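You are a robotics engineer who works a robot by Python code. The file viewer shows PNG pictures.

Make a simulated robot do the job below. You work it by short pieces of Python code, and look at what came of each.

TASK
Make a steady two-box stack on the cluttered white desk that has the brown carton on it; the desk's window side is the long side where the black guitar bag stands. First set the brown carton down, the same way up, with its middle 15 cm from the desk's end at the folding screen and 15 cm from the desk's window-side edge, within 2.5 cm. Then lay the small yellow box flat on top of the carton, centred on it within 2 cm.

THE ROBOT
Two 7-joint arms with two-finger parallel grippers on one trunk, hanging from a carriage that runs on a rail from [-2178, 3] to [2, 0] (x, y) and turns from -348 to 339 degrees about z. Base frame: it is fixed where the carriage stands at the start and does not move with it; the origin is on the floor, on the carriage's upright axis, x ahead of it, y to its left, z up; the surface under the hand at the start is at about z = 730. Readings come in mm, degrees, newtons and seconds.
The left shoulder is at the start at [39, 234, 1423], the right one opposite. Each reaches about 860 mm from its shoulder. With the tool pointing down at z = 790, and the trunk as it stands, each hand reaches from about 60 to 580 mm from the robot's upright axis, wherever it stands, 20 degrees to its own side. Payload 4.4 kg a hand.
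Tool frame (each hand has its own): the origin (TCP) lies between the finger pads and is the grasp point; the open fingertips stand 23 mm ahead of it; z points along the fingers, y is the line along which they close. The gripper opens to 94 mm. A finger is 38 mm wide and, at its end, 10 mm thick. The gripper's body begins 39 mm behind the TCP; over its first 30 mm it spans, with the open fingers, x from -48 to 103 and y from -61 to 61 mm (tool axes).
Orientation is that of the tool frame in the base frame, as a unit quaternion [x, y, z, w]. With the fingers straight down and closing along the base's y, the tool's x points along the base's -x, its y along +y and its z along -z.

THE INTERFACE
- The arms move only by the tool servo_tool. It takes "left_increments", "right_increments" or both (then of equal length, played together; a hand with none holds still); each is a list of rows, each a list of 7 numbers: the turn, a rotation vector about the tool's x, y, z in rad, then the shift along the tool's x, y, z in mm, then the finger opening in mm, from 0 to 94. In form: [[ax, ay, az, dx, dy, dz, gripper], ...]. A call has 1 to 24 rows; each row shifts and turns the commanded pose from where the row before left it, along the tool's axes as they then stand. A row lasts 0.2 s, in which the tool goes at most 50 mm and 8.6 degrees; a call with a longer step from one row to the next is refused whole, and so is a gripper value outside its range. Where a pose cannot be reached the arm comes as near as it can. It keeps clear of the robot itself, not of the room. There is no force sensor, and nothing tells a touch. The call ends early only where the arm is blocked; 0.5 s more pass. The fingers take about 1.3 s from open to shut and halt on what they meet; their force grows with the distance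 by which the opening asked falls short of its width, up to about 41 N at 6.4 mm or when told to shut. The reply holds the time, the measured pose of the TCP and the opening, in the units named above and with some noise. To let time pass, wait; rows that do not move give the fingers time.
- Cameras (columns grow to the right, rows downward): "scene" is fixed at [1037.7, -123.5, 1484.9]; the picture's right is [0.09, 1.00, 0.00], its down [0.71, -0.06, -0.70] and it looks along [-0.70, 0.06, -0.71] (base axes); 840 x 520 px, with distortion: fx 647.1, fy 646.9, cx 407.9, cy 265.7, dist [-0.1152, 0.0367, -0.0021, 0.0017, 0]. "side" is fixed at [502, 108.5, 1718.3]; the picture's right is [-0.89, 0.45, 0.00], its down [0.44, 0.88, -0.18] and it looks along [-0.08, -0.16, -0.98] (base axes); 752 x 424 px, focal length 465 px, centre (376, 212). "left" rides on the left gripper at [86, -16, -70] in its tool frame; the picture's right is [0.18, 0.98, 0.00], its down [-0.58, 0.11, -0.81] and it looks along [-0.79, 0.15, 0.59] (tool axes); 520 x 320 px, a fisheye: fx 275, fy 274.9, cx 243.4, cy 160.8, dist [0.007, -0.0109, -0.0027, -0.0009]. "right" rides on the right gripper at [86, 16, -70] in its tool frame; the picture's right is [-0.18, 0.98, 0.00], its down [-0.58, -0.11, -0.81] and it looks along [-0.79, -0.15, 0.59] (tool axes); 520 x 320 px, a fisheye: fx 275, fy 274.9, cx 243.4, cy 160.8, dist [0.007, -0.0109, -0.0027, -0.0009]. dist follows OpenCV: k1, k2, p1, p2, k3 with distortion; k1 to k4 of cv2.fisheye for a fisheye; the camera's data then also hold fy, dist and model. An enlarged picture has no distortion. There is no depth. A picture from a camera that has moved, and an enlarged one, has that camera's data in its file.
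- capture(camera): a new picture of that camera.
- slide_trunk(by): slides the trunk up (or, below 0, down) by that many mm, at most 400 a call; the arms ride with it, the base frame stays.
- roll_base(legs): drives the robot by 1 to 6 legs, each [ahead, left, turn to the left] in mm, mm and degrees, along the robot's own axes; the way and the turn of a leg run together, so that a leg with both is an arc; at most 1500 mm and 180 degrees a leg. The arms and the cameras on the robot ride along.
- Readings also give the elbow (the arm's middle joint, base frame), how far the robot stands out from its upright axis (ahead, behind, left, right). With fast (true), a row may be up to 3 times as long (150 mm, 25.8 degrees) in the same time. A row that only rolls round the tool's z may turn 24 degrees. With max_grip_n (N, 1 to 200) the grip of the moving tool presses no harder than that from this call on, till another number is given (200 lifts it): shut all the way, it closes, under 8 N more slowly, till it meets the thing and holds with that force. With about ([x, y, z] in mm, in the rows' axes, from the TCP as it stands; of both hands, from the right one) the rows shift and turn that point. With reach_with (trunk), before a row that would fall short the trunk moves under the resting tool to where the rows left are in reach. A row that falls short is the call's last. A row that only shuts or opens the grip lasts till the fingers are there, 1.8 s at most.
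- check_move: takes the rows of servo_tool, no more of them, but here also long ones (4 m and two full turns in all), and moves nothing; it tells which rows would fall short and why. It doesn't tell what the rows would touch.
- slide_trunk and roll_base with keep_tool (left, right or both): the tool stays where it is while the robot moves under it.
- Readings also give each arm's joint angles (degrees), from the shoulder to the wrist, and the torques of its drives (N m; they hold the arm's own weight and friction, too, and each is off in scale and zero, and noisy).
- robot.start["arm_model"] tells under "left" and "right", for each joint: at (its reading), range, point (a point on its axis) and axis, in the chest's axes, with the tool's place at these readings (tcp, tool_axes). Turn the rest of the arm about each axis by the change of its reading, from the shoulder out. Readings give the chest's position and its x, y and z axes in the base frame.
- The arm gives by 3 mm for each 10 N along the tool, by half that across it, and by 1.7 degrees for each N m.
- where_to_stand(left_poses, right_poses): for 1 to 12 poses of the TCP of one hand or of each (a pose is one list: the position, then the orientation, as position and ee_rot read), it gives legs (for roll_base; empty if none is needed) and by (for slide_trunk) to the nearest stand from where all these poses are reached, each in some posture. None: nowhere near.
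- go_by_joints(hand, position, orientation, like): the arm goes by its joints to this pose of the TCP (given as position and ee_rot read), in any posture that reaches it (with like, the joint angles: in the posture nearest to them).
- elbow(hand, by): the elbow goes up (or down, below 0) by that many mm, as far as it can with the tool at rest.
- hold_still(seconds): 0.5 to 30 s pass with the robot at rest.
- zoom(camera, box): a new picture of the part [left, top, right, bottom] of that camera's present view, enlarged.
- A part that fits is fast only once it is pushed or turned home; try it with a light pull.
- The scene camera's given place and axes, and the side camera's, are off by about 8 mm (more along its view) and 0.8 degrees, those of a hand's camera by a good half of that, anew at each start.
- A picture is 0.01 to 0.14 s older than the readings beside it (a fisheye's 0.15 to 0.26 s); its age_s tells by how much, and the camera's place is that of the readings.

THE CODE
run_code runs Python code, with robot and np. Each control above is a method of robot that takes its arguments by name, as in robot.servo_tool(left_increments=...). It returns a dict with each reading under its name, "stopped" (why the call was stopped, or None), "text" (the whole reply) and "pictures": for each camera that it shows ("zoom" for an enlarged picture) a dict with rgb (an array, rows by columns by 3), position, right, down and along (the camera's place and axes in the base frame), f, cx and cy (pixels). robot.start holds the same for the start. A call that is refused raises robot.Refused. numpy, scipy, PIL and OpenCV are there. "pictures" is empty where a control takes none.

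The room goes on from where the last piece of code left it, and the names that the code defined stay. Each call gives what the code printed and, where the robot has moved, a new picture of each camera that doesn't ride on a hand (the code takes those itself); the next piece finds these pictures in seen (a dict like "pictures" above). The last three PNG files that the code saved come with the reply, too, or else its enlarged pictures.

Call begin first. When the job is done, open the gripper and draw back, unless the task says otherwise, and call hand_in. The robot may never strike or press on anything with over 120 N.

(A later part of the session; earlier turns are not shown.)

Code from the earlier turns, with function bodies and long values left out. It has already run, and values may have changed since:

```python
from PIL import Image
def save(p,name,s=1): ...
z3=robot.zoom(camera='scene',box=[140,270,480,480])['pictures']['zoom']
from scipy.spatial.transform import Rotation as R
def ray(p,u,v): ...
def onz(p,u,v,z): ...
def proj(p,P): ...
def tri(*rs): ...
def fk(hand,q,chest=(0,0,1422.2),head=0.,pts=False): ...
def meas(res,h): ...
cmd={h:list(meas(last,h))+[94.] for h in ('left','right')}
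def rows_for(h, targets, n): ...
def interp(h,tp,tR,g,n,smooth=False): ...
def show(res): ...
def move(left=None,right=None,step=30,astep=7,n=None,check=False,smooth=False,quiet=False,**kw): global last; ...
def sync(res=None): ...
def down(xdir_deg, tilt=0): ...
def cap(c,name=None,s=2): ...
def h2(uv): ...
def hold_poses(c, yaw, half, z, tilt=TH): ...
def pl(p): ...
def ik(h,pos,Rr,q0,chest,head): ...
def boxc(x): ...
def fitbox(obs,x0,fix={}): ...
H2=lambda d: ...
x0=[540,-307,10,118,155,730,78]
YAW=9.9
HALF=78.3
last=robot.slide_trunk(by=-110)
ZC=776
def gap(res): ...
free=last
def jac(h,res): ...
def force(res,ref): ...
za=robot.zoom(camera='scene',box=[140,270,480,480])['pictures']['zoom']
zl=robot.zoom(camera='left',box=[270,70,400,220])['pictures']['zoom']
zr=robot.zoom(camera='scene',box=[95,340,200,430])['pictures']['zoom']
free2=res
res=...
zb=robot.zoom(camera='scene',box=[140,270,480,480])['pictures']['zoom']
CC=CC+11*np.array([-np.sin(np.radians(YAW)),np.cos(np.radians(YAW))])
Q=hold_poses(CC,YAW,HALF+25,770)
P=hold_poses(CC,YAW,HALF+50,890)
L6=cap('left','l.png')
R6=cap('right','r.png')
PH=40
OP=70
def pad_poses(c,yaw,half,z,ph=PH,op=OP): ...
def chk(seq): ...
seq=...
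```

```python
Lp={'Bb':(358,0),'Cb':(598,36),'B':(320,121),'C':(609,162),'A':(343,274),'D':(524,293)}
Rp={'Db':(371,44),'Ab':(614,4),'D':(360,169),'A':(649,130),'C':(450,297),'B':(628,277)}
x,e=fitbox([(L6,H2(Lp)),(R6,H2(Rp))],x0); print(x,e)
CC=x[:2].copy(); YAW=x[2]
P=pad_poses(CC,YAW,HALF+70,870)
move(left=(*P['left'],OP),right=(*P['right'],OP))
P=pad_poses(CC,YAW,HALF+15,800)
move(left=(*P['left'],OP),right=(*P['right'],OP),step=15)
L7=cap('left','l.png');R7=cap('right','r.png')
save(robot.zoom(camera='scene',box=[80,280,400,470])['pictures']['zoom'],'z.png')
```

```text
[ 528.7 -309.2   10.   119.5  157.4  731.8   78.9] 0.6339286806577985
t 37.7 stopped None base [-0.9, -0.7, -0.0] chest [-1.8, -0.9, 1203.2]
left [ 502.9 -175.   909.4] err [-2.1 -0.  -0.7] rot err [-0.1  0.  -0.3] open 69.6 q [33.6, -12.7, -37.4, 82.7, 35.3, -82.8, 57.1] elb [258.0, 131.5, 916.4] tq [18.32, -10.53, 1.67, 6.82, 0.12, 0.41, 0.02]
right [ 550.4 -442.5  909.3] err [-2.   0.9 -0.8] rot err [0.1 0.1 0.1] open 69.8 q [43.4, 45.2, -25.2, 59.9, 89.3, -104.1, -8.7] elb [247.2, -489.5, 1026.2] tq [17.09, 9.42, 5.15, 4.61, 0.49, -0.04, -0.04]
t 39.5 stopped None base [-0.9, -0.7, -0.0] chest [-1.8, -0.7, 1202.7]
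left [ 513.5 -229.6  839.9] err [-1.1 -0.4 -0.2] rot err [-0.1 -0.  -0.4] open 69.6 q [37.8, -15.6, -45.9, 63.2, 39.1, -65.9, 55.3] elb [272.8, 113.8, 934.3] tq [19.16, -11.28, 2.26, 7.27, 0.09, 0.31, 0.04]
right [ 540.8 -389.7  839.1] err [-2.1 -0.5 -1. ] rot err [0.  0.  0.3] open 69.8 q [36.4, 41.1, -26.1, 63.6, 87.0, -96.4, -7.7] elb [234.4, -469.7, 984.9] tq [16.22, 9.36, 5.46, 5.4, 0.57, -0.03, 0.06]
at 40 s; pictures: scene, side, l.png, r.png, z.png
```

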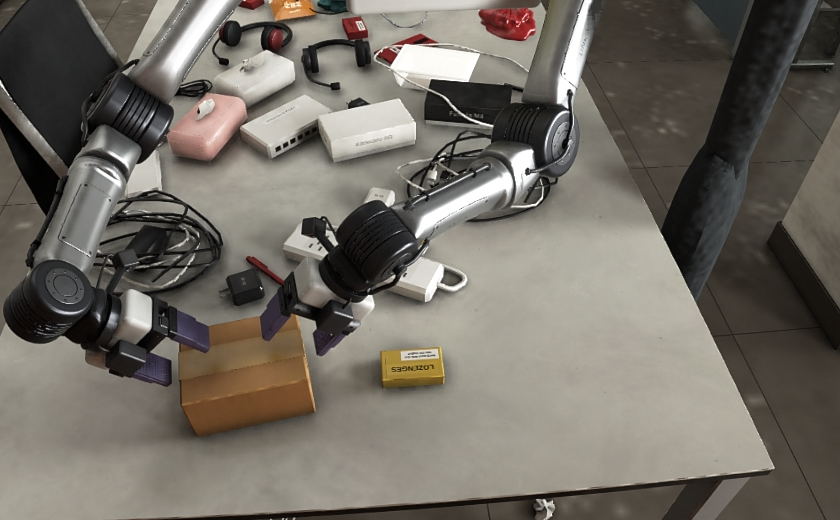

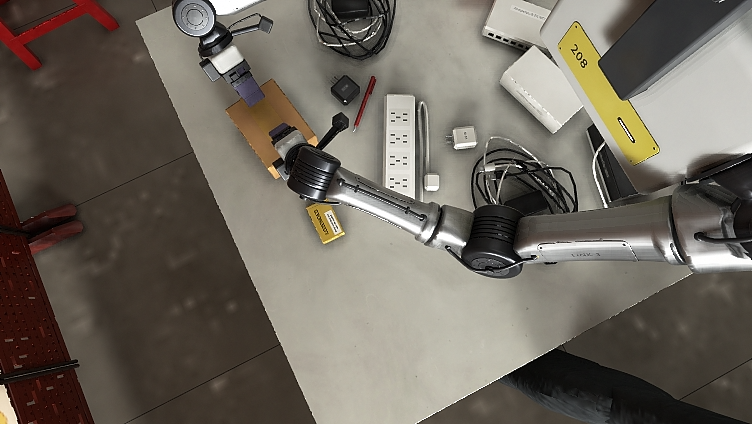

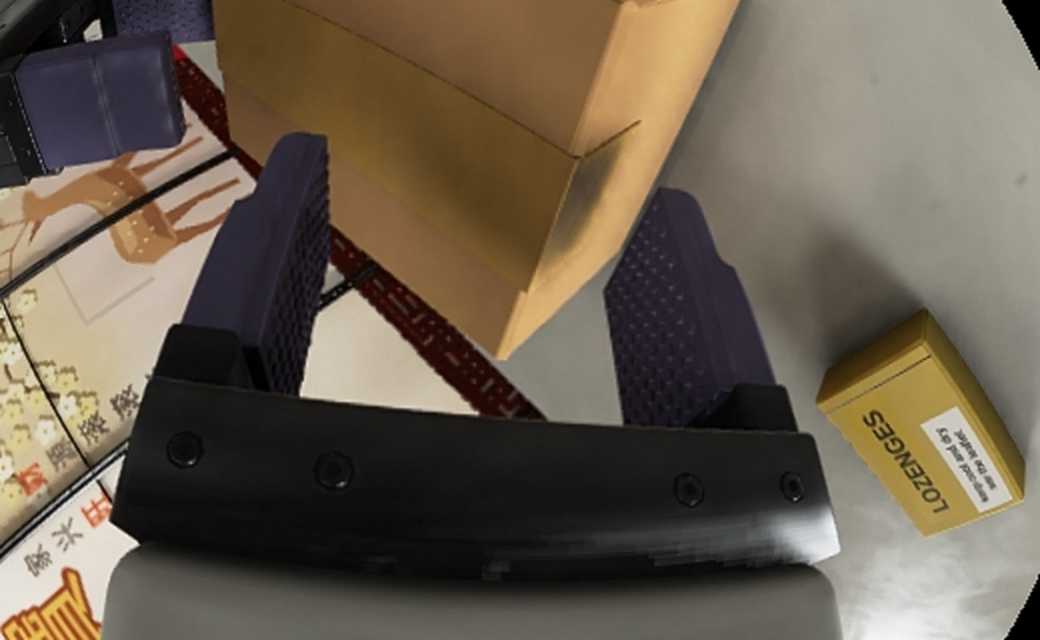

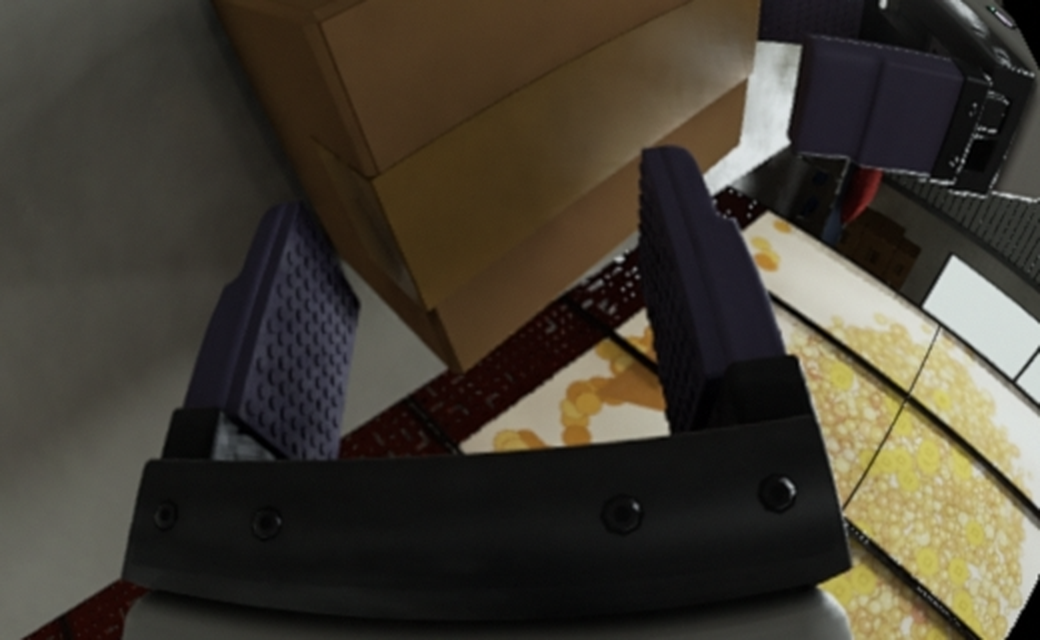

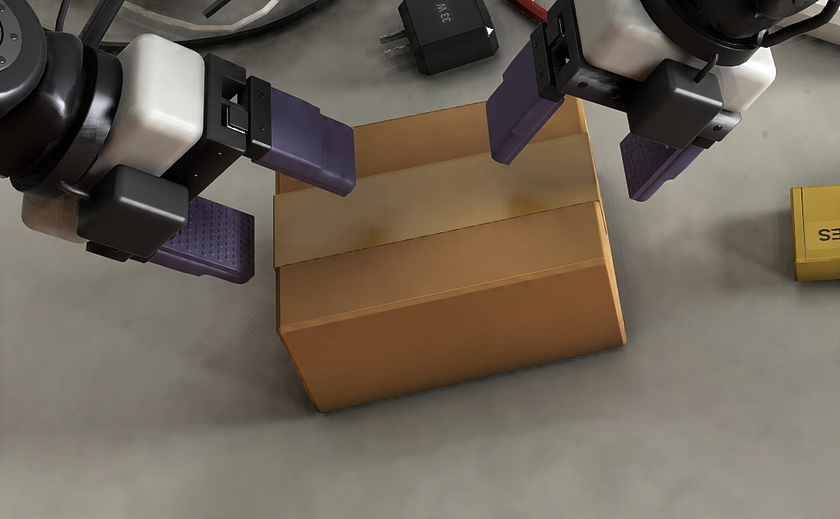

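```python
ZC=775
CP={'left':np.array([0,OP/2,23.]),'right':np.array([0,-OP/2,23.])}
def jac(h,res):
    q=np.array(res[h+'_joint angles'],float); ch=res['chest position']; hd=res['robot x, y, heading'][2]
    def cp(q):
        p,M=fk(h,q,ch,hd); return p+M@CP[h]
    return np.array([(cp(q+np.eye(7)[i]*0.01)-cp(q))/np.radians(0.01)/1000 for i in range(7)])
def gap(res):
    cp={h:meas(res,h)[0]+meas(res,h)[1].apply(CP[h]) for h in ('left','right')}
    cc={h:cmd[h][0]+cmd[h][1].apply(CP[h]) for h in ('left','right')}
    print('contacts',cp['left'],cp['right'],'mid',(cp['left']+cp['right'])/2,'dist %.1f cmd %.1f'%(np.linalg.norm(cp['left']-cp['right']),np.linalg.norm(cc['left']-cc['right'])),'open',res['left_opening'],res['right_opening'])
def both(P,**kw): return move(left=(*P['left'],OP),right=(*P['right'],OP),**kw)
both(pad_poses(CC,YAW,HALF+12,ZC),step=8,quiet=True)
free=both(pad_poses(CC,YAW,HALF+5,ZC),step=4); gap(free)
for d in (2,0,-2,-4,-5.5):
    res=both(pad_poses(CC,YAW,HALF+d,ZC),n=2,quiet=True)
    print(d); gap(res); F=force(res,free); DQ=d
    if (np.linalg.norm(F['left'])+np.linalg.norm(F['right']))/2>13.5: break
show(res)
L4=cap('left');R4=cap('right')
Image.fromarray(np.hstack([L4['rgb'],R4['rgb']])).save('l.png')
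zc=robot.zoom(camera='scene',box=[80,280,400,470])['pictures']['zoom'];save(zc,'z.png')
```

```text
t 41.5 stopped None base [-0.9, -0.7, -0.0] chest [-1.9, -0.6, 1202.7]
left [ 515.6 -239.2  814.8] err [-0.7 -0.2 -0.3] rot err [-0.1 -0.  -0.4] open 69.6 q [38.0, -17.5, -45.9, 56.6, 39.3, -61.6, 52.3] elb [271.0, 100.3, 942.3] tq [19.23, -11.69, 2.39, 7.49, 0.08, 0.24, 0.13]
right [ 538.5 -379.2  815.2] err [-2.6  0.2  0.1] rot err [0.  0.2 0.3] open 69.8 q [35.2, 39.4, -26.6, 62.1, 85.7, -94.3, -9.2] elb [233.7, -461.2, 971.1] tq [16.2, 8.52, 5.23, 5.25, 0.59, 0.01, 0.06]
contacts [ 513.6 -227.4  774.7] [ 540.5 -391.   775.1] mid [ 527.1 -309.2  774.9] dist 165.8 cmd 166.6 open 69.6 69.8
2
contacts [ 514.9 -231.4  774.2] [ 539.7 -388.6  776.8] mid [ 527.3 -310.   775.5] dist 159.1 cmd 160.6 open 69.6 70.4
F {'left': array([ 0.2, -0.5, -0.6]), 'right': array([-0.5,  0.9, -0.3])}
0
contacts [ 515.2 -231.9  774. ] [ 540.9 -387.8  775.8] mid [ 528.1 -309.8  774.9] dist 157.9 cmd 156.6 open 70.1 70.5
F {'left': array([ 1.2, -3.9, -1.9]), 'right': array([-0.6,  3.1, -0.3])}
-2
contacts [ 514.9 -230.8  774.4] [ 539.8 -388.3  775.8] mid [ 527.3 -309.5  775.1] dist 159.4 cmd 152.6 open 70.8 70.7
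F {'left': array([ 2.3, -8.1, -2.1]), 'right': array([-1.2,  6.7,  0.4])}
-4
contacts [ 513.9 -231.3  774.1] [ 539.7 -387.2  775.8] mid [ 526.8 -309.2  774.9] dist 158.1 cmd 148.6 open 71.0 70.8
F {'left': array([  2.7, -11.8,  -2.3]), 'right': array([-1.7,  9.9,  1.1])}
-5.5
contacts [ 514.8 -231.1  773.6] [ 539.8 -387.   775.7] mid [ 527.3 -309.   774.7] dist 157.9 cmd 145.6 open 71.4 71.4
F {'left': array([  3.3, -15.7,  -2.7]), 'right': array([-1.1, 12. , -0.9])}
t 45.0 stopped None base [-0.9, -0.7, -0.0] chest [-1.9, -0.7, 1202.8]
left [ 516.9 -243.7  813.5] err [-1.2  5.6 -1.6] rot err [ 1.1  0.  -0.1] open 71.4 q [39.5, -18.3, -47.4, 54.4, 39.4, -61.2, 53.8] elb [276.9, 93.0, 945.5] tq [19.19, -19.27, 1.27, 9.76, 1.31, 2.29, 0.11]
right [ 537.6 -374.4  815.6] err [-1.7 -5.4  0.5] rot err [-1.  -0.1  0.1] open 71.4 q [34.6, 39.6, -26.7, 64.1, 84.9, -93.7, -7.4] elb [231.4, -460.5, 975.0] tq [14.53, 1.11, 3.44, 8.56, 2.45, -0.03, -0.02]
at 45 s; pictures: scene, side, l.png, z.png
```

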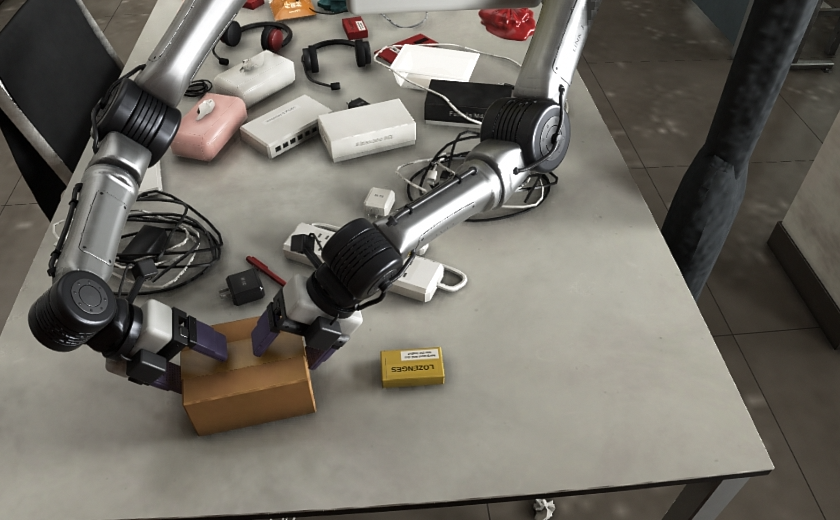

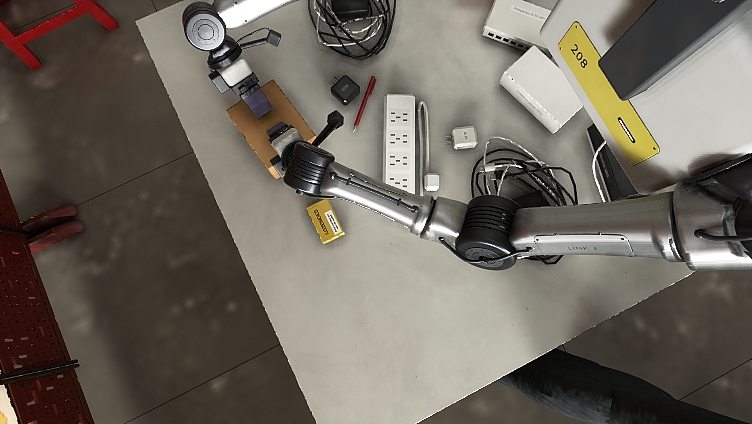

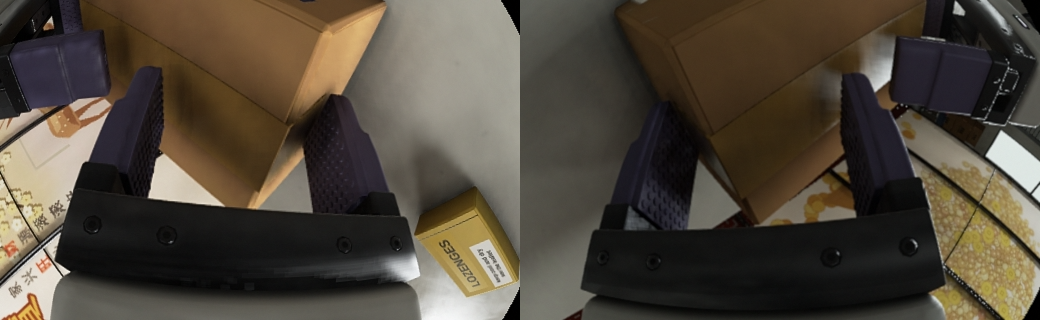

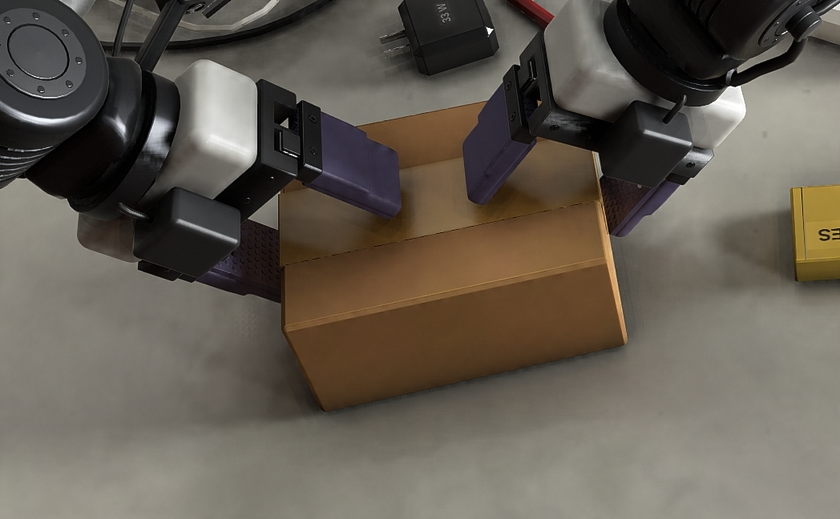

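```python
res=both(pad_poses(CC,YAW,HALF+DQ,ZC+12),n=3); gap(res); force(res,free)
zd=robot.zoom(camera='scene',box=[80,280,400,470])['pictures']['zoom']
L5=cap('left');R5=cap('right')
res=robot.hold_still(seconds=2); gap(res); force(res,free)
ze=robot.zoom(camera='scene',box=[80,280,400,470])['pictures']['zoom']
L6=cap('left');R6=cap('right')
Image.fromarray(np.vstack([np.hstack([a['rgb'],b['rgb']]) for a,b in ((L4,R4),(L5,R5),(L6,R6))])).save('l.png')
Image.fromarray(np.hstack([z['rgb'][60:440,230:680] for z in (zc,zd,ze)])).save('z.png')
```

```text
t 46.0 stopped None base [-0.9, -0.7, -0.0] chest [-2.1, -0.4, 1203.2]
left [ 516.6 -243.9  823. ] err [-1.5  5.4 -4.1] rot err [ 1.3  0.1 -0.1] open 71.4 q [40.4, -17.6, -48.7, 55.9, 40.3, -62.0, 55.5] elb [282.3, 99.2, 950.9] tq [21.71, -19.67, 2.31, 10.8, 1.36, 2.8, 0.18]
right [ 537.3 -373.1  827.4] err [-2.  -4.1  0.3] rot err [-1.2 -0.2 -0. ] open 71.7 q [34.6, 40.3, -26.3, 66.1, 85.3, -94.3, -5.7] elb [229.0, -468.9, 975.3] tq [15.81, 0.26, 3.22, 8.96, 2.97, -0.39, -0.14]
contacts [ 514.5 -231.1  783.2] [ 539.5 -385.8  787.5] mid [ 527.  -308.5  785.4] dist 156.7 cmd 145.6 open 71.4 71.7
F {'left': array([  4.6, -15.7,   1. ]), 'right': array([-2.9, 13.8,  1.6])}
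contacts [ 514.7 -231.3  783.6] [ 539.7 -386.2  787.5] mid [ 527.2 -308.8  785.6] dist 156.9 cmd 145.6 open 71.4 71.7
F {'left': array([  4.8, -15.8,   0. ]), 'right': array([-3.1, 13.1,  1.7])}
at 48 s; pictures: scene, side, l.png, z.png
```

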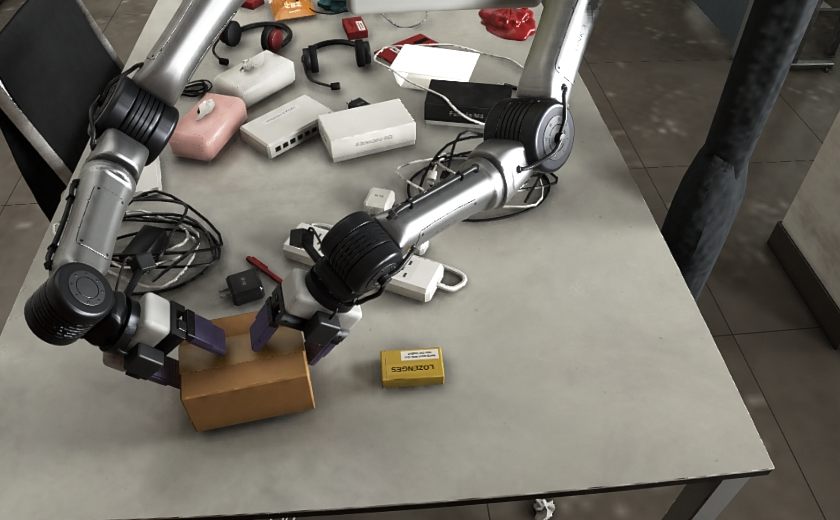

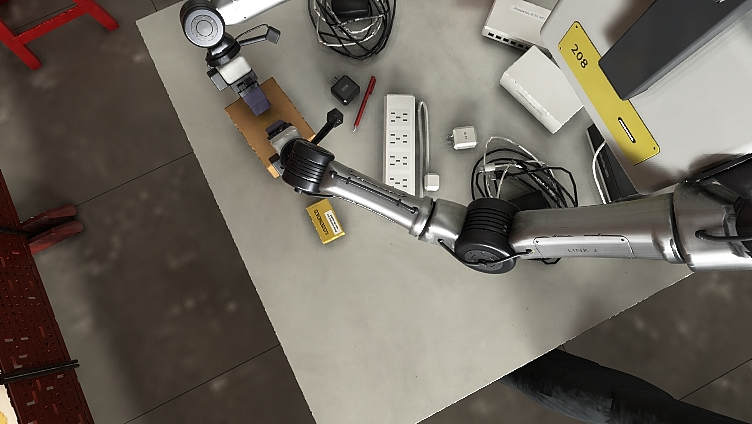

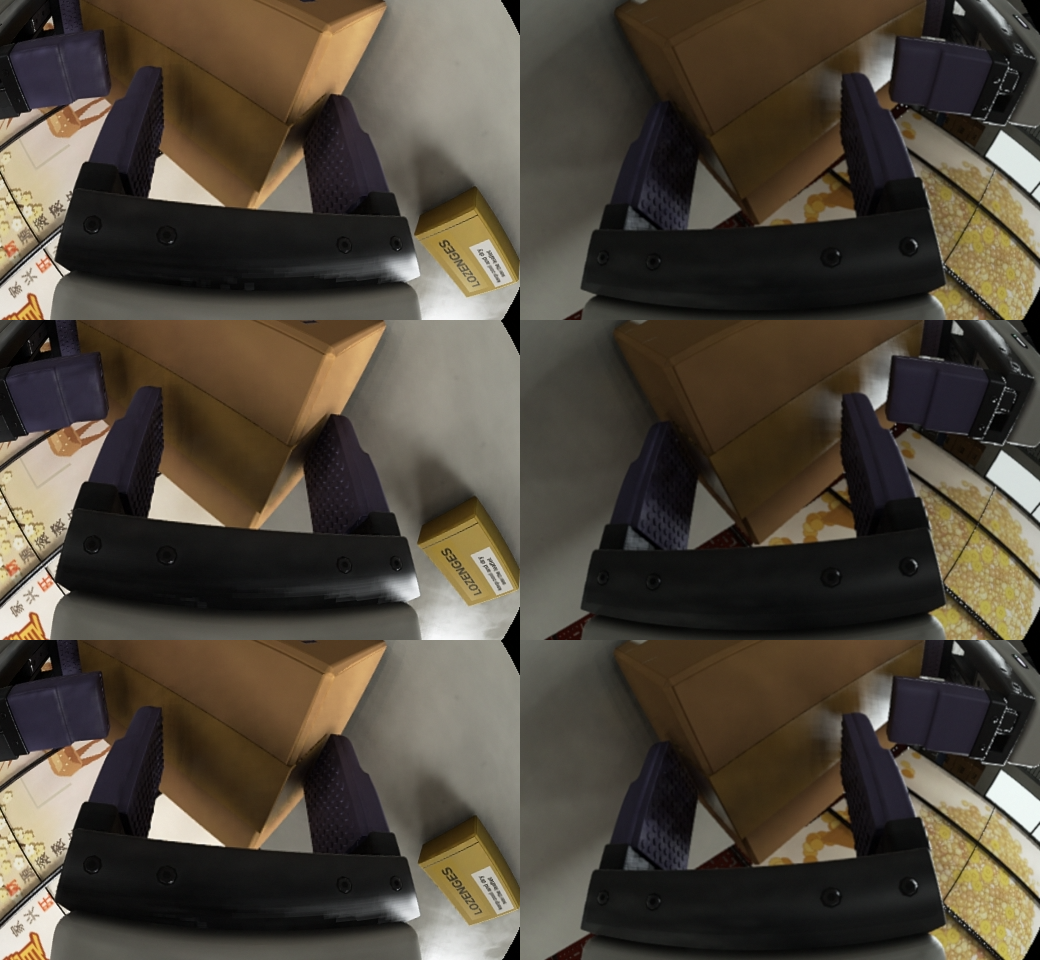

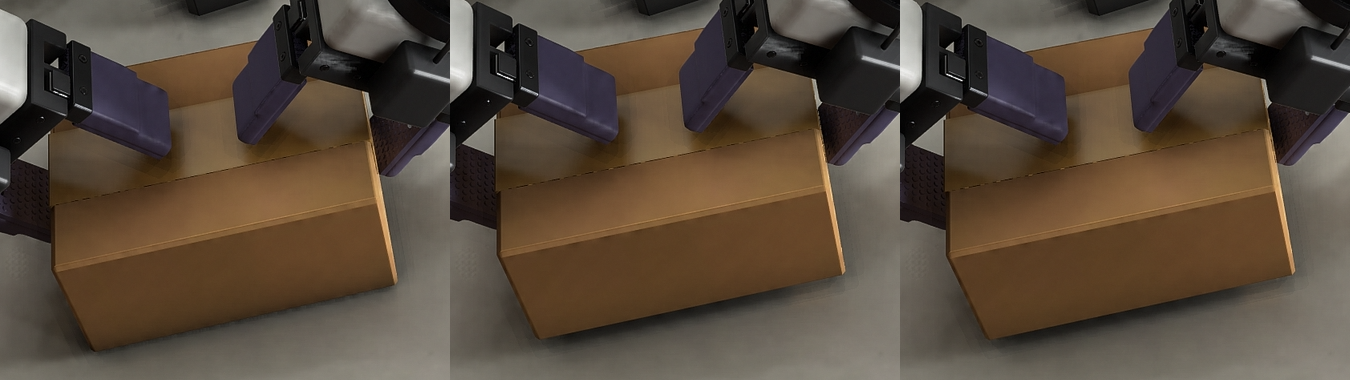

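```python
DQ=-6.5; TG=np.array([559.5,209.5])
def carry(c0,y0,z0,c1,y1,z1,n):
    global last
    s=np.arange(1,n+1)/n; s=0.3*s+0.7*(0.5-0.5*np.cos(np.pi*s))
    W=[pad_poses(np.array(c0)+(np.array(c1)-c0)*t,y0+(y1-y0)*t,HALF+DQ,z0+(z1-z0)*t) for t in s]
    res=robot.servo_tool(**{h+'_increments':rows_for(h,[(*S[h],OP) for S in W],0) for h in ('left','right')})
    for h in ('left','right'): cmd[h]=[*W[-1][h],OP]
    last=res; print(res['time'],res['stopped'],res['left_elbow'],res['right_elbow']); gap(res)
    return res
def ok(res):
    cp={h:meas(res,h)[0]+meas(res,h)[1].apply(CP[h]) for h in ('left','right')}
    return res['stopped'] is None and 153<np.linalg.norm(cp['left']-cp['right'])<162 and min(res['left_opening'],res['right_opening'])>70.6
ZH=ZC+58
res=carry(CC,YAW,ZC+12,CC,YAW,ZH,5)
MID=CC+(TG-CC)*0.8
if ok(res):
    res=carry(CC,YAW,ZH,MID,2,ZH,20)
    if ok(res) and res['left_elbow'][1]<440:
        res=carry(MID,2,ZH,TG,0,ZC+20,9)
show(res)
L5=cap('left');R5=cap('right')
Image.fromarray(np.vstack([np.hstack([a['rgb'],b['rgb']]) for a,b in ((L6,R6),(L5,R5))])).save('l.png')
zc=robot.zoom(camera='scene',box=[480,260,800,490])['pictures']['zoom'];save(zc,'z.png')
```

```text
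49.3 None [297.5, 108.6, 961.4] [228.4, -482.4, 989.7]
contacts [ 515.4 -231.6  830.2] [ 540.4 -386.5  831. ] mid [ 527.9 -309.   830.6] dist 156.9 cmd 143.6 open 71.5 71.8
53.9 None [251.3, 402.6, 943.8] [304.8, -261.0, 939.1]
contacts [550.1 183.1 832. ] [553.2  27.  831.8] mid [551.6 105.1 831.9] dist 156.1 cmd 143.6 open 71.4 71.7
56.0 None [237.0, 435.7, 957.0] [310.1, -172.8, 951.1]
contacts [559.5 286.3 793.8] [557.4 130.  793.8] mid [558.5 208.2 793.8] dist 156.3 cmd 143.6 open 71.5 71.8
t 56.0 stopped None base [-0.9, -0.7, -0.0] chest [-1.5, -1.4, 1203.5]
left [559.4 273.4 833.7] err [-0.1  4.1 -1.4] rot err [ 1.2 -0.3  0.2] open 71.5 q [33.7, 34.9, -28.9, 76.0, 80.9, -84.7, 14.1] elb [237.0, 435.7, 957.0] tq [19.32, -0.21, 3.84, 9.18, 2.77, 0.88, 0.18]
right [557.5 142.9 833.7] err [-2.  -6.8 -1.4] rot err [-1.2  0.1  0. ] open 71.8 q [43.8, -6.2, -46.6, 60.8, 56.0, -70.2, 39.9] elb [310.1, -172.8, 951.1] tq [19.32, -17.94, 2.1, 11.31, 2.19, 2.13, -0.04]
at 56 s; pictures: scene, side, l.png, z.png
```

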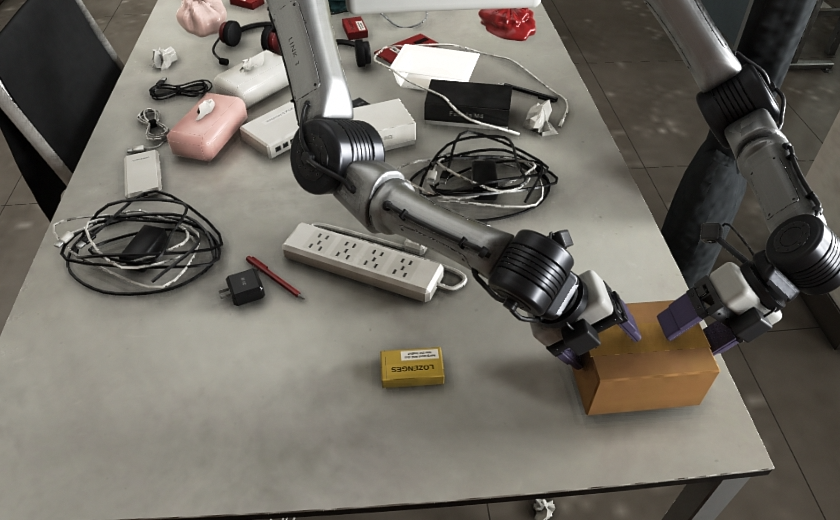

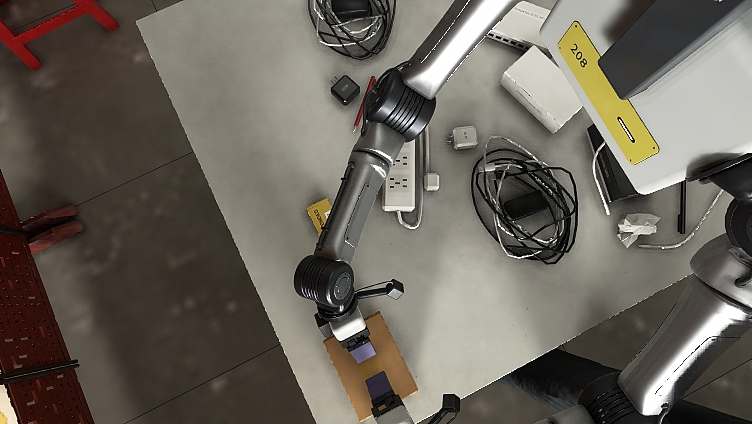

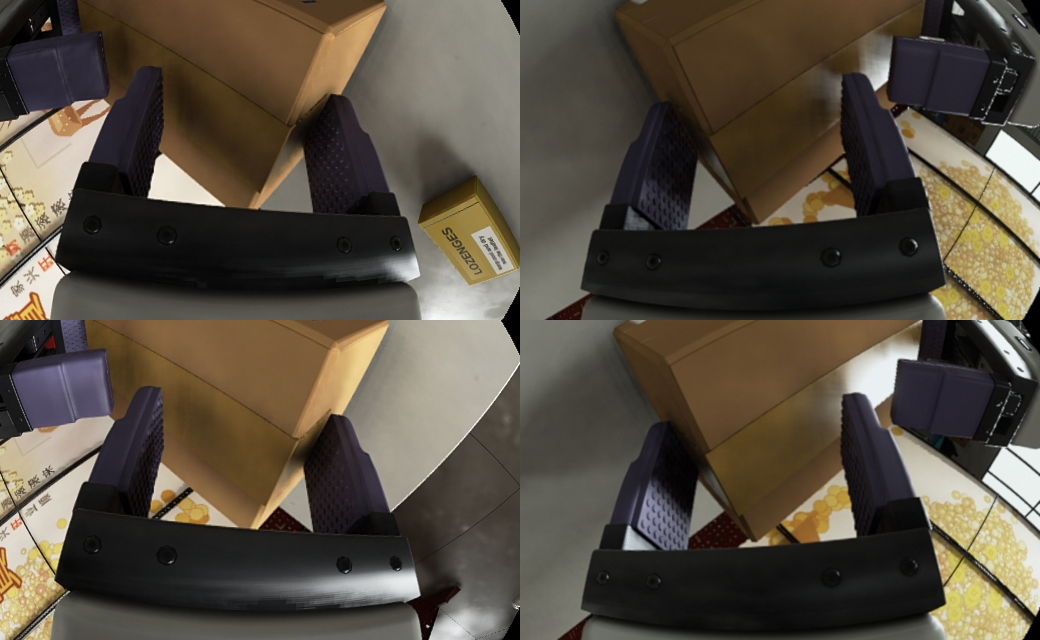

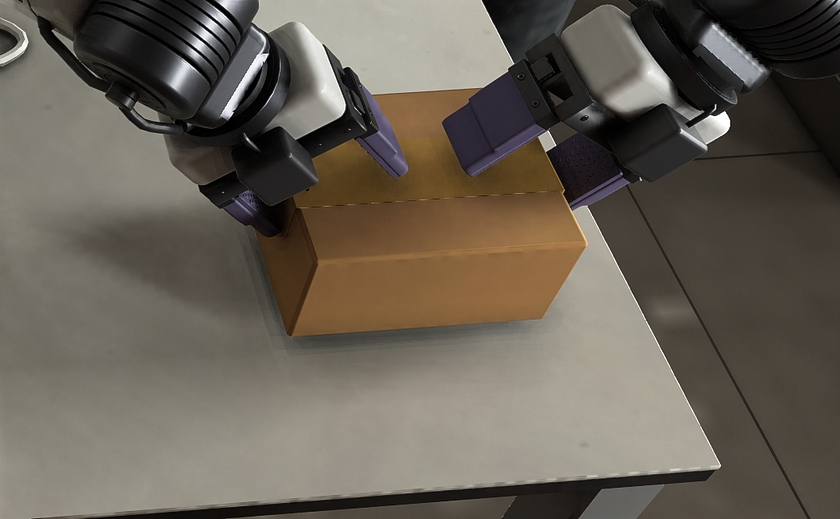

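```python
res=carry(TG,0,ZC+20,TG,0,ZC+0.5,7)
res=both(pad_poses(TG,0,HALF+2,ZC+0.5),n=4,quiet=True); gap(res)
res=both(pad_poses(TG,0,HALF+14,ZC+2),n=3,quiet=True); gap(res)
res=both(pad_poses(TG,0,HALF+14,880),step=20)
L5=cap('left','l.png');R5=cap('right','r.png')
```

```text
57.6 None [236.2, 431.4, 952.2] [304.9, -170.2, 946.4]
contacts [559.6 288.3 777.9] [557.5 131.2 777.8] mid [558.6 209.7 777.9] dist 157.1 cmd 143.6 open 70.8 71.2
contacts [561.8 289.5 775.3] [555.6 129.6 778. ] mid [558.7 209.5 776.6] dist 160.1 cmd 160.6 open 69.9 70.1
contacts [560.9 300.4 776.6] [555.9 117.9 778.3] mid [558.4 209.2 777.5] dist 182.6 cmd 184.6 open 69.8 70.0
t 62.1 stopped None base [-0.9, -0.7, -0.0] chest [-0.9, -0.3, 1202.7]
left [557.9 289.3 919.5] err [-1.6 -0.5 -0.6] rot err [ 0.  -0.3  0.1] open 69.8 q [37.3, 38.8, -25.7, 83.3, 85.6, -91.3, 21.3] elb [243.0, 461.3, 980.8] tq [18.54, 8.69, 6.53, 4.58, 0.43, 0.05, 0.01]
right [555.3 128.5 922.5] err [-4.2 -0.7  2.4] rot err [ 0.2 -0.1  0.2] open 70.0 q [47.1, -2.5, -45.1, 73.7, 58.6, -78.6, 48.6] elb [326.2, -196.1, 966.0] tq [18.67, -5.89, 4.14, 6.65, 0.39, 0.66, -0.04]
at 62 s; pictures: scene, side, l.png, r.png
```

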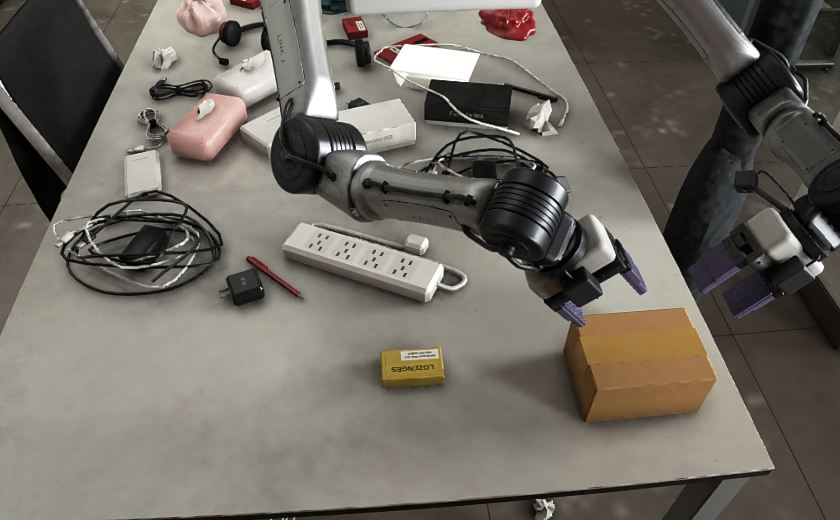

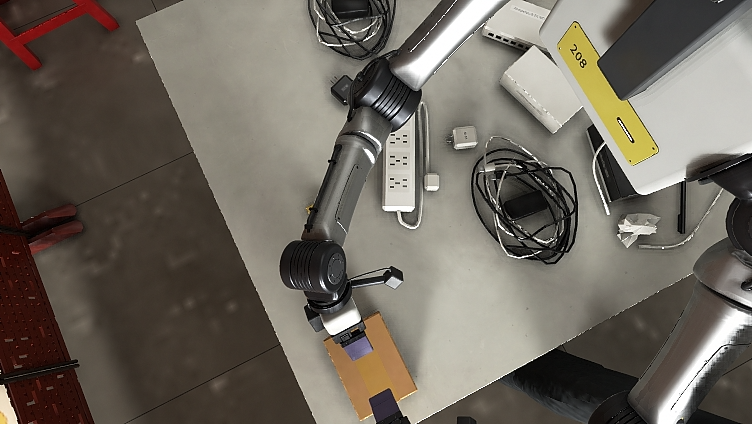

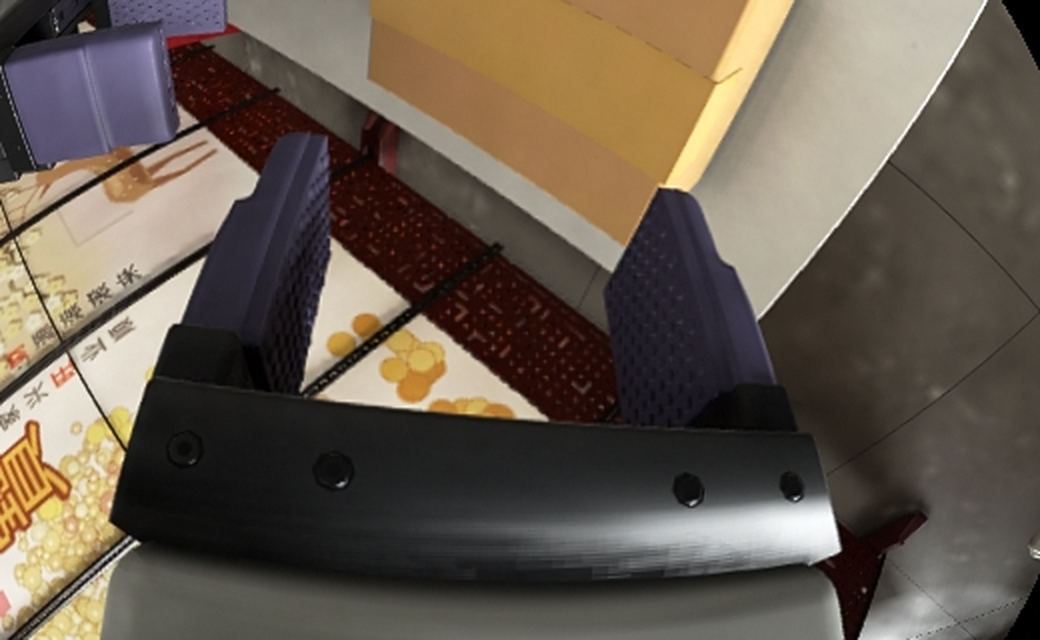

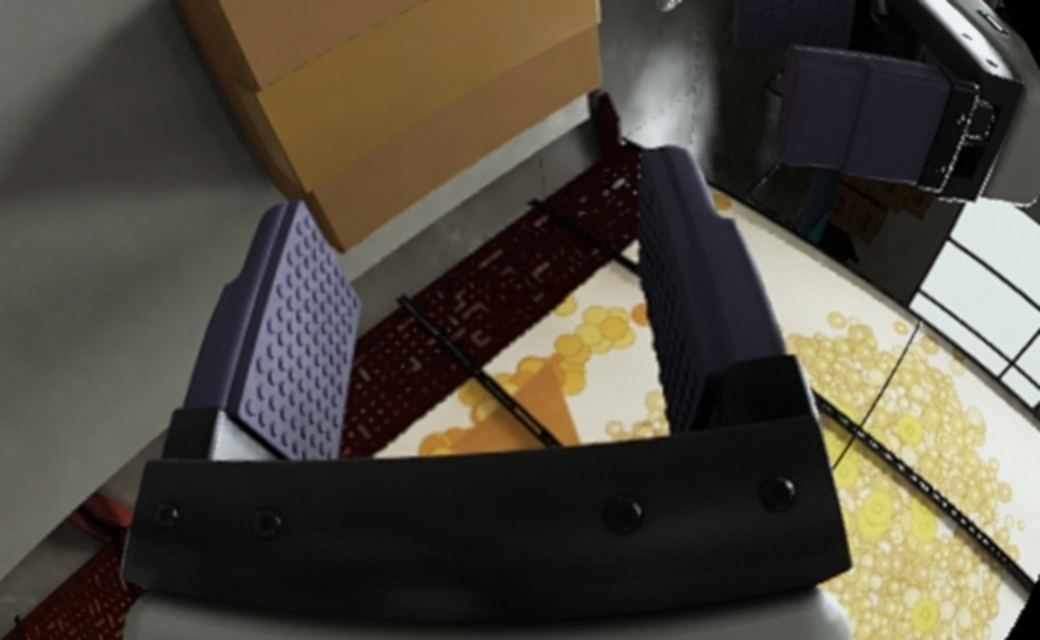

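```python
move(right=([520,-100,935],down(225),OP),quiet=True)
move(right=([500,-300,925],down(270,5),94),left=([520,160,930],down(135),94),quiet=True)
move(left=([510,20,880],down(90,0),94))
L8=cap('left','l.png');R8=cap('right','r.png')
```

```text
t 69.3 stopped None base [-0.9, -0.7, -0.0] chest [-1.9, 1.3, 1203.2]
left [507.9  20.1 881. ] err [-2.1  0.1  1. ] rot err [ 0.1 -0.1 -0.2] open 94.1 q [59.0, 16.1, -73.1, 89.8, 60.0, -96.2, -22.7] elb [360.5, 310.6, 1022.5] tq [21.96, -2.58, 7.41, 3.35, -0.23, -0.24, 0.12]
right [ 498.1 -299.5  925.4] err [-1.9  0.5  0.4] rot err [ 0.1 -0.3  0.3] open 94.1 q [56.6, 54.7, -64.0, 104.3, 75.0, -88.6, -45.4] elb [244.6, -526.5, 1084.4] tq [15.01, 4.94, 7.55, 2.82, -0.05, 0.21, 0.02]
at 69 s; pictures: scene, side, l.png, r.png
```

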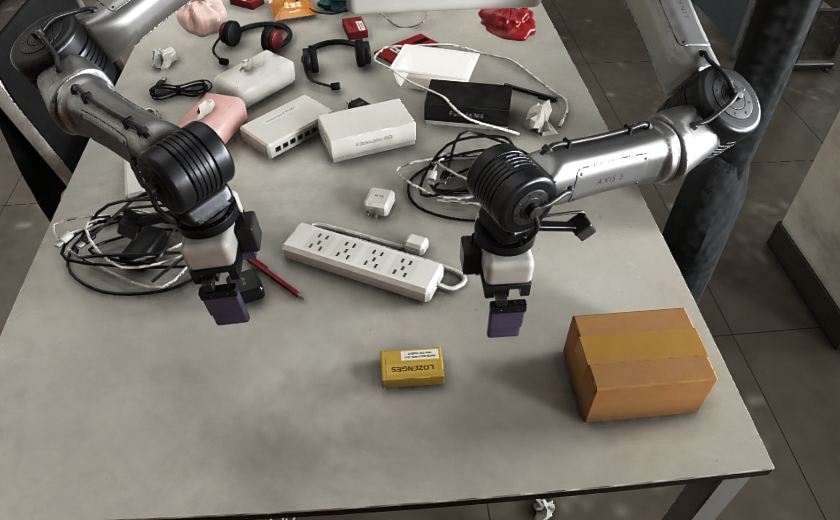

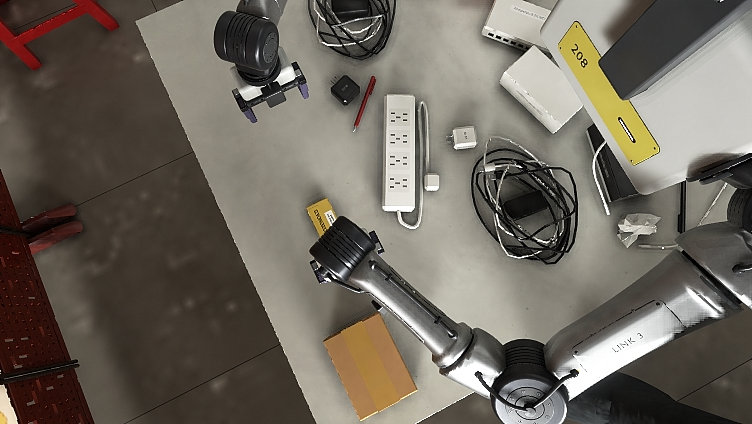

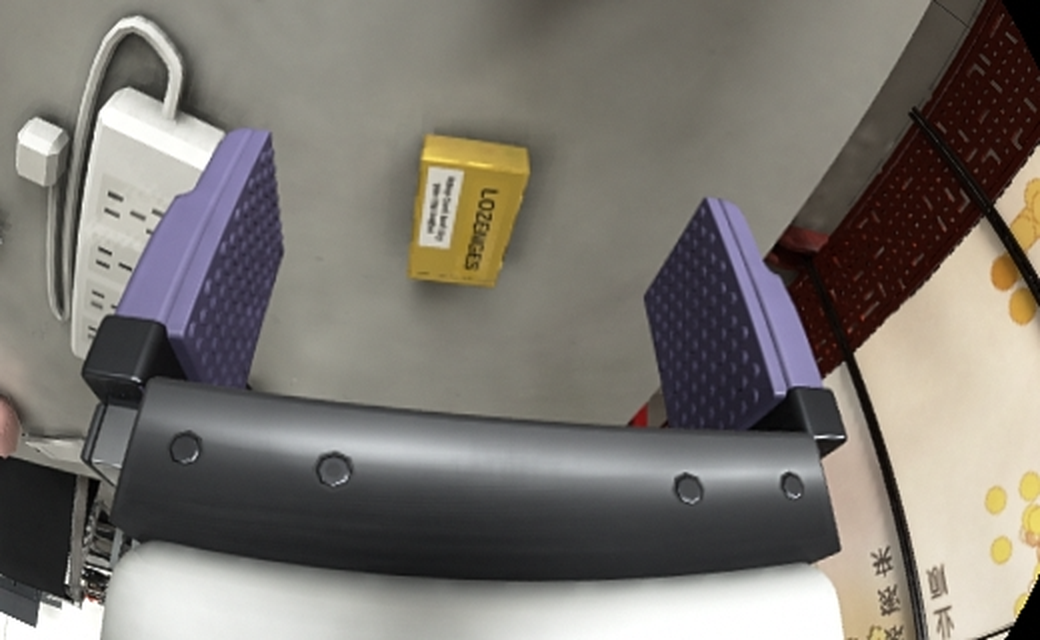

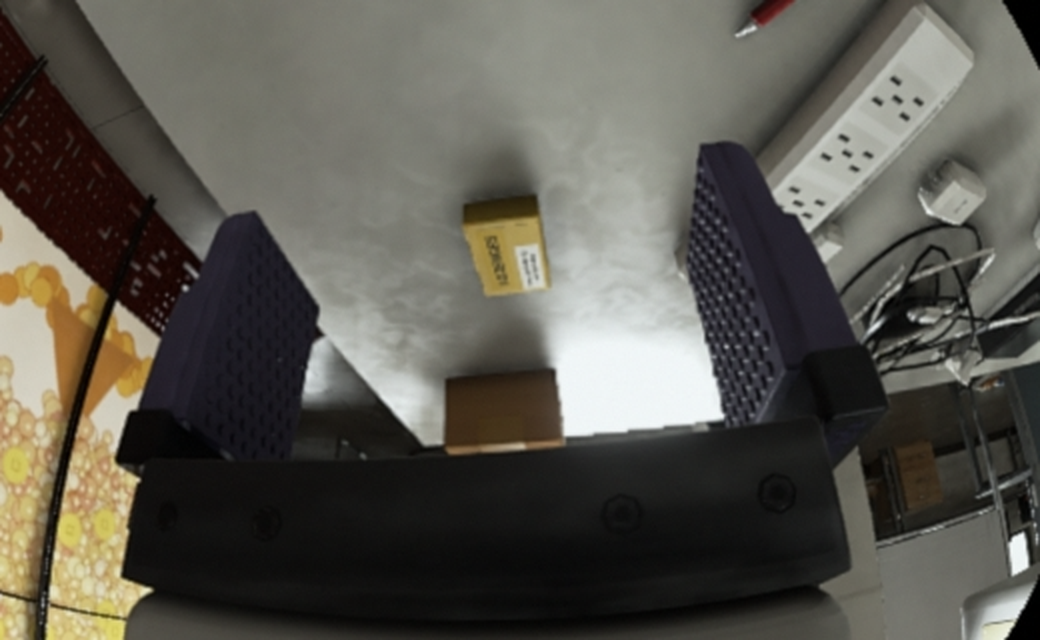

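```python
Lp={'Bb':(426,135),'Cb':(527,148),'B':(421,158),'C':(530,172),'A':(410,278),'D':(495,287)}
Rp={'Db':(464,204),'Ab':(536,195),'D':(463,224),'A':(539,215),'C':(486,296),'B':(551,288)}
y0=[520,-95,0,47,82,730,25]
yb,e=fitbox([(L8,H2(Lp)),(R8,H2(Rp))],y0); print(yb,e)
print(fitbox([(L8,H2(Lp))],y0,{5:730}));print(fitbox([(R8,H2(Rp))],y0,{5:730}))
zs=robot.zoom(camera='scene',box=[520,290,800,490])['pictures']['zoom'];save(zs,'z.png')
zt=robot.zoom(camera='side',box=[260,300,480,424])['pictures']['zoom'];save(zt,'z2.png')
```

```text
[516.2 -86.9   0.5  49.3  84.1 731.1  18.6] 0.3180628524887568
(array([516.2, -87.6,   0.6,  49.3,  84.3, 730. ,  18.9]), np.float64(0.2640247159667471))
(array([516.9, -85.1,   0. ,  49.8,  85. , 730. ,  18.3]), np.float64(0.2359211218125192))
at 69 s; pictures: z.png, z2.png
```

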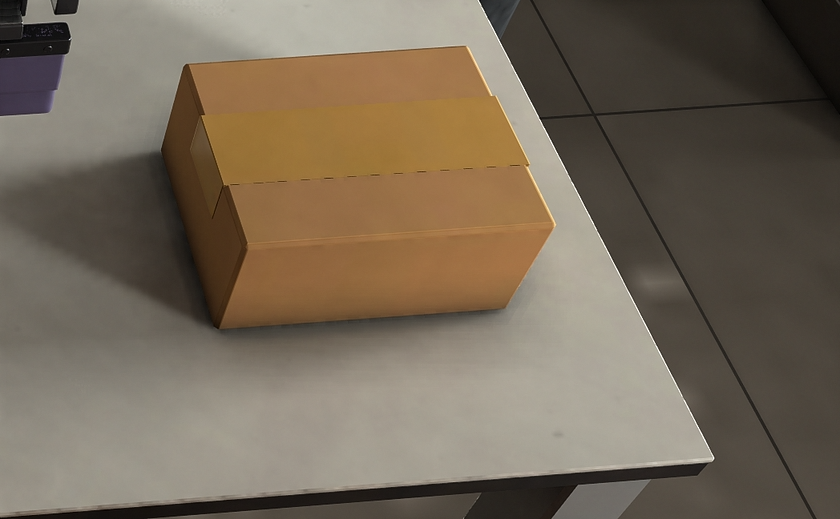

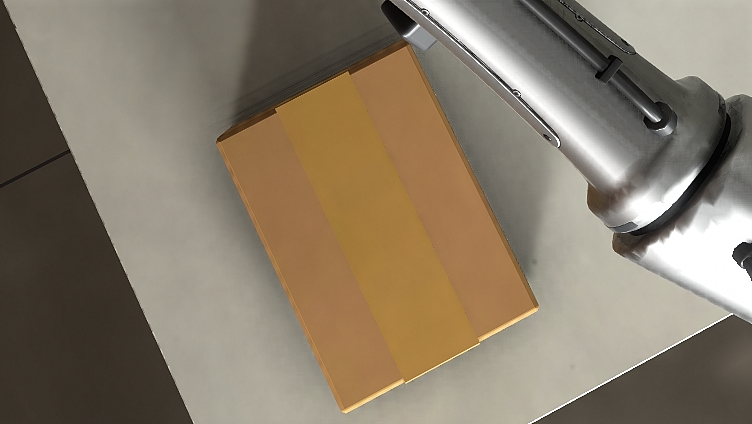

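```python
def dline(p,a,b):
    d=(b-a)[:2]/np.linalg.norm((b-a)[:2]); v=(p-a)[:2]; return abs(d[0]*v[1]-d[1]*v[0])
top=np.mean([onz(zt,*uv,810) for uv in [(216,141),(408,42),(539,308),(344,414)]],0)
print('side',top,dline(top,onz(zt,16,0,730),onz(zt,193,423,730)),dline(top,onz(zt,532,423,730),onz(zt,732,316,730)))
bot=(onz(zs,162,151,730)+onz(zs,505,308,730))/2
print('scene',bot,dline(bot,onz(zs,713,459,730),onz(zs,0,511,730)),dline(bot,onz(zs,713,459,730),onz(zs,481,0,730)), np.linalg.norm(onz(zs,218,328,730)-onz(zs,505,308,730)))
YC=np.array([516.5,-86.5]); YA=0.4
RY=down(90+YA)
print(robot.check_move(left_increments=rows_for('left',[(np.array(p,float),RY,75) for p in ([*YC,810],[*YC,756],[*YC,880],[560,209,880],[560,209,836])],0))['text'])
move(left=([*YC,800],RY,72),step=20)
L9=cap('left','l.png')
save(robot.zoom(camera='scene',box=[330,290,500,410])['pictures']['zoom'],'z.png')
```

```text
side [566.4 212.6 810. ] 149.09418597579995 149.15555055543712
scene [554.8 230.1 730. ] 151.6853043916686 152.48956192843528 159.20030493748183
every row is in reach
t 71.1 stopped None base [-0.9, -0.7, -0.0] chest [-1.9, 0.8, 1203.2]
left [516.  -87.  799.1] err [-0.5 -0.5 -0.9] rot err [ 0.1  0.1 -0.1] open 72.1 q [55.8, -1.6, -77.4, 65.1, 53.7, -86.7, -25.8] elb [349.9, 192.5, 997.0] tq [20.97, -5.2, 5.96, 4.29, -0.37, -0.13, 0.14]
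right [ 499.4 -300.5  925.6] err [-0.6 -0.5  0.6] rot err [ 0.1 -0.3  0.3] open 94.1 q [56.6, 54.7, -64.0, 104.3, 75.0, -88.6, -45.4] elb [244.6, -526.5, 1084.4] tq [14.86, 5.0, 7.55, 2.35, 0.05, 0.25, -0.06]
at 71 s; pictures: scene, side, l.png, z.png
```

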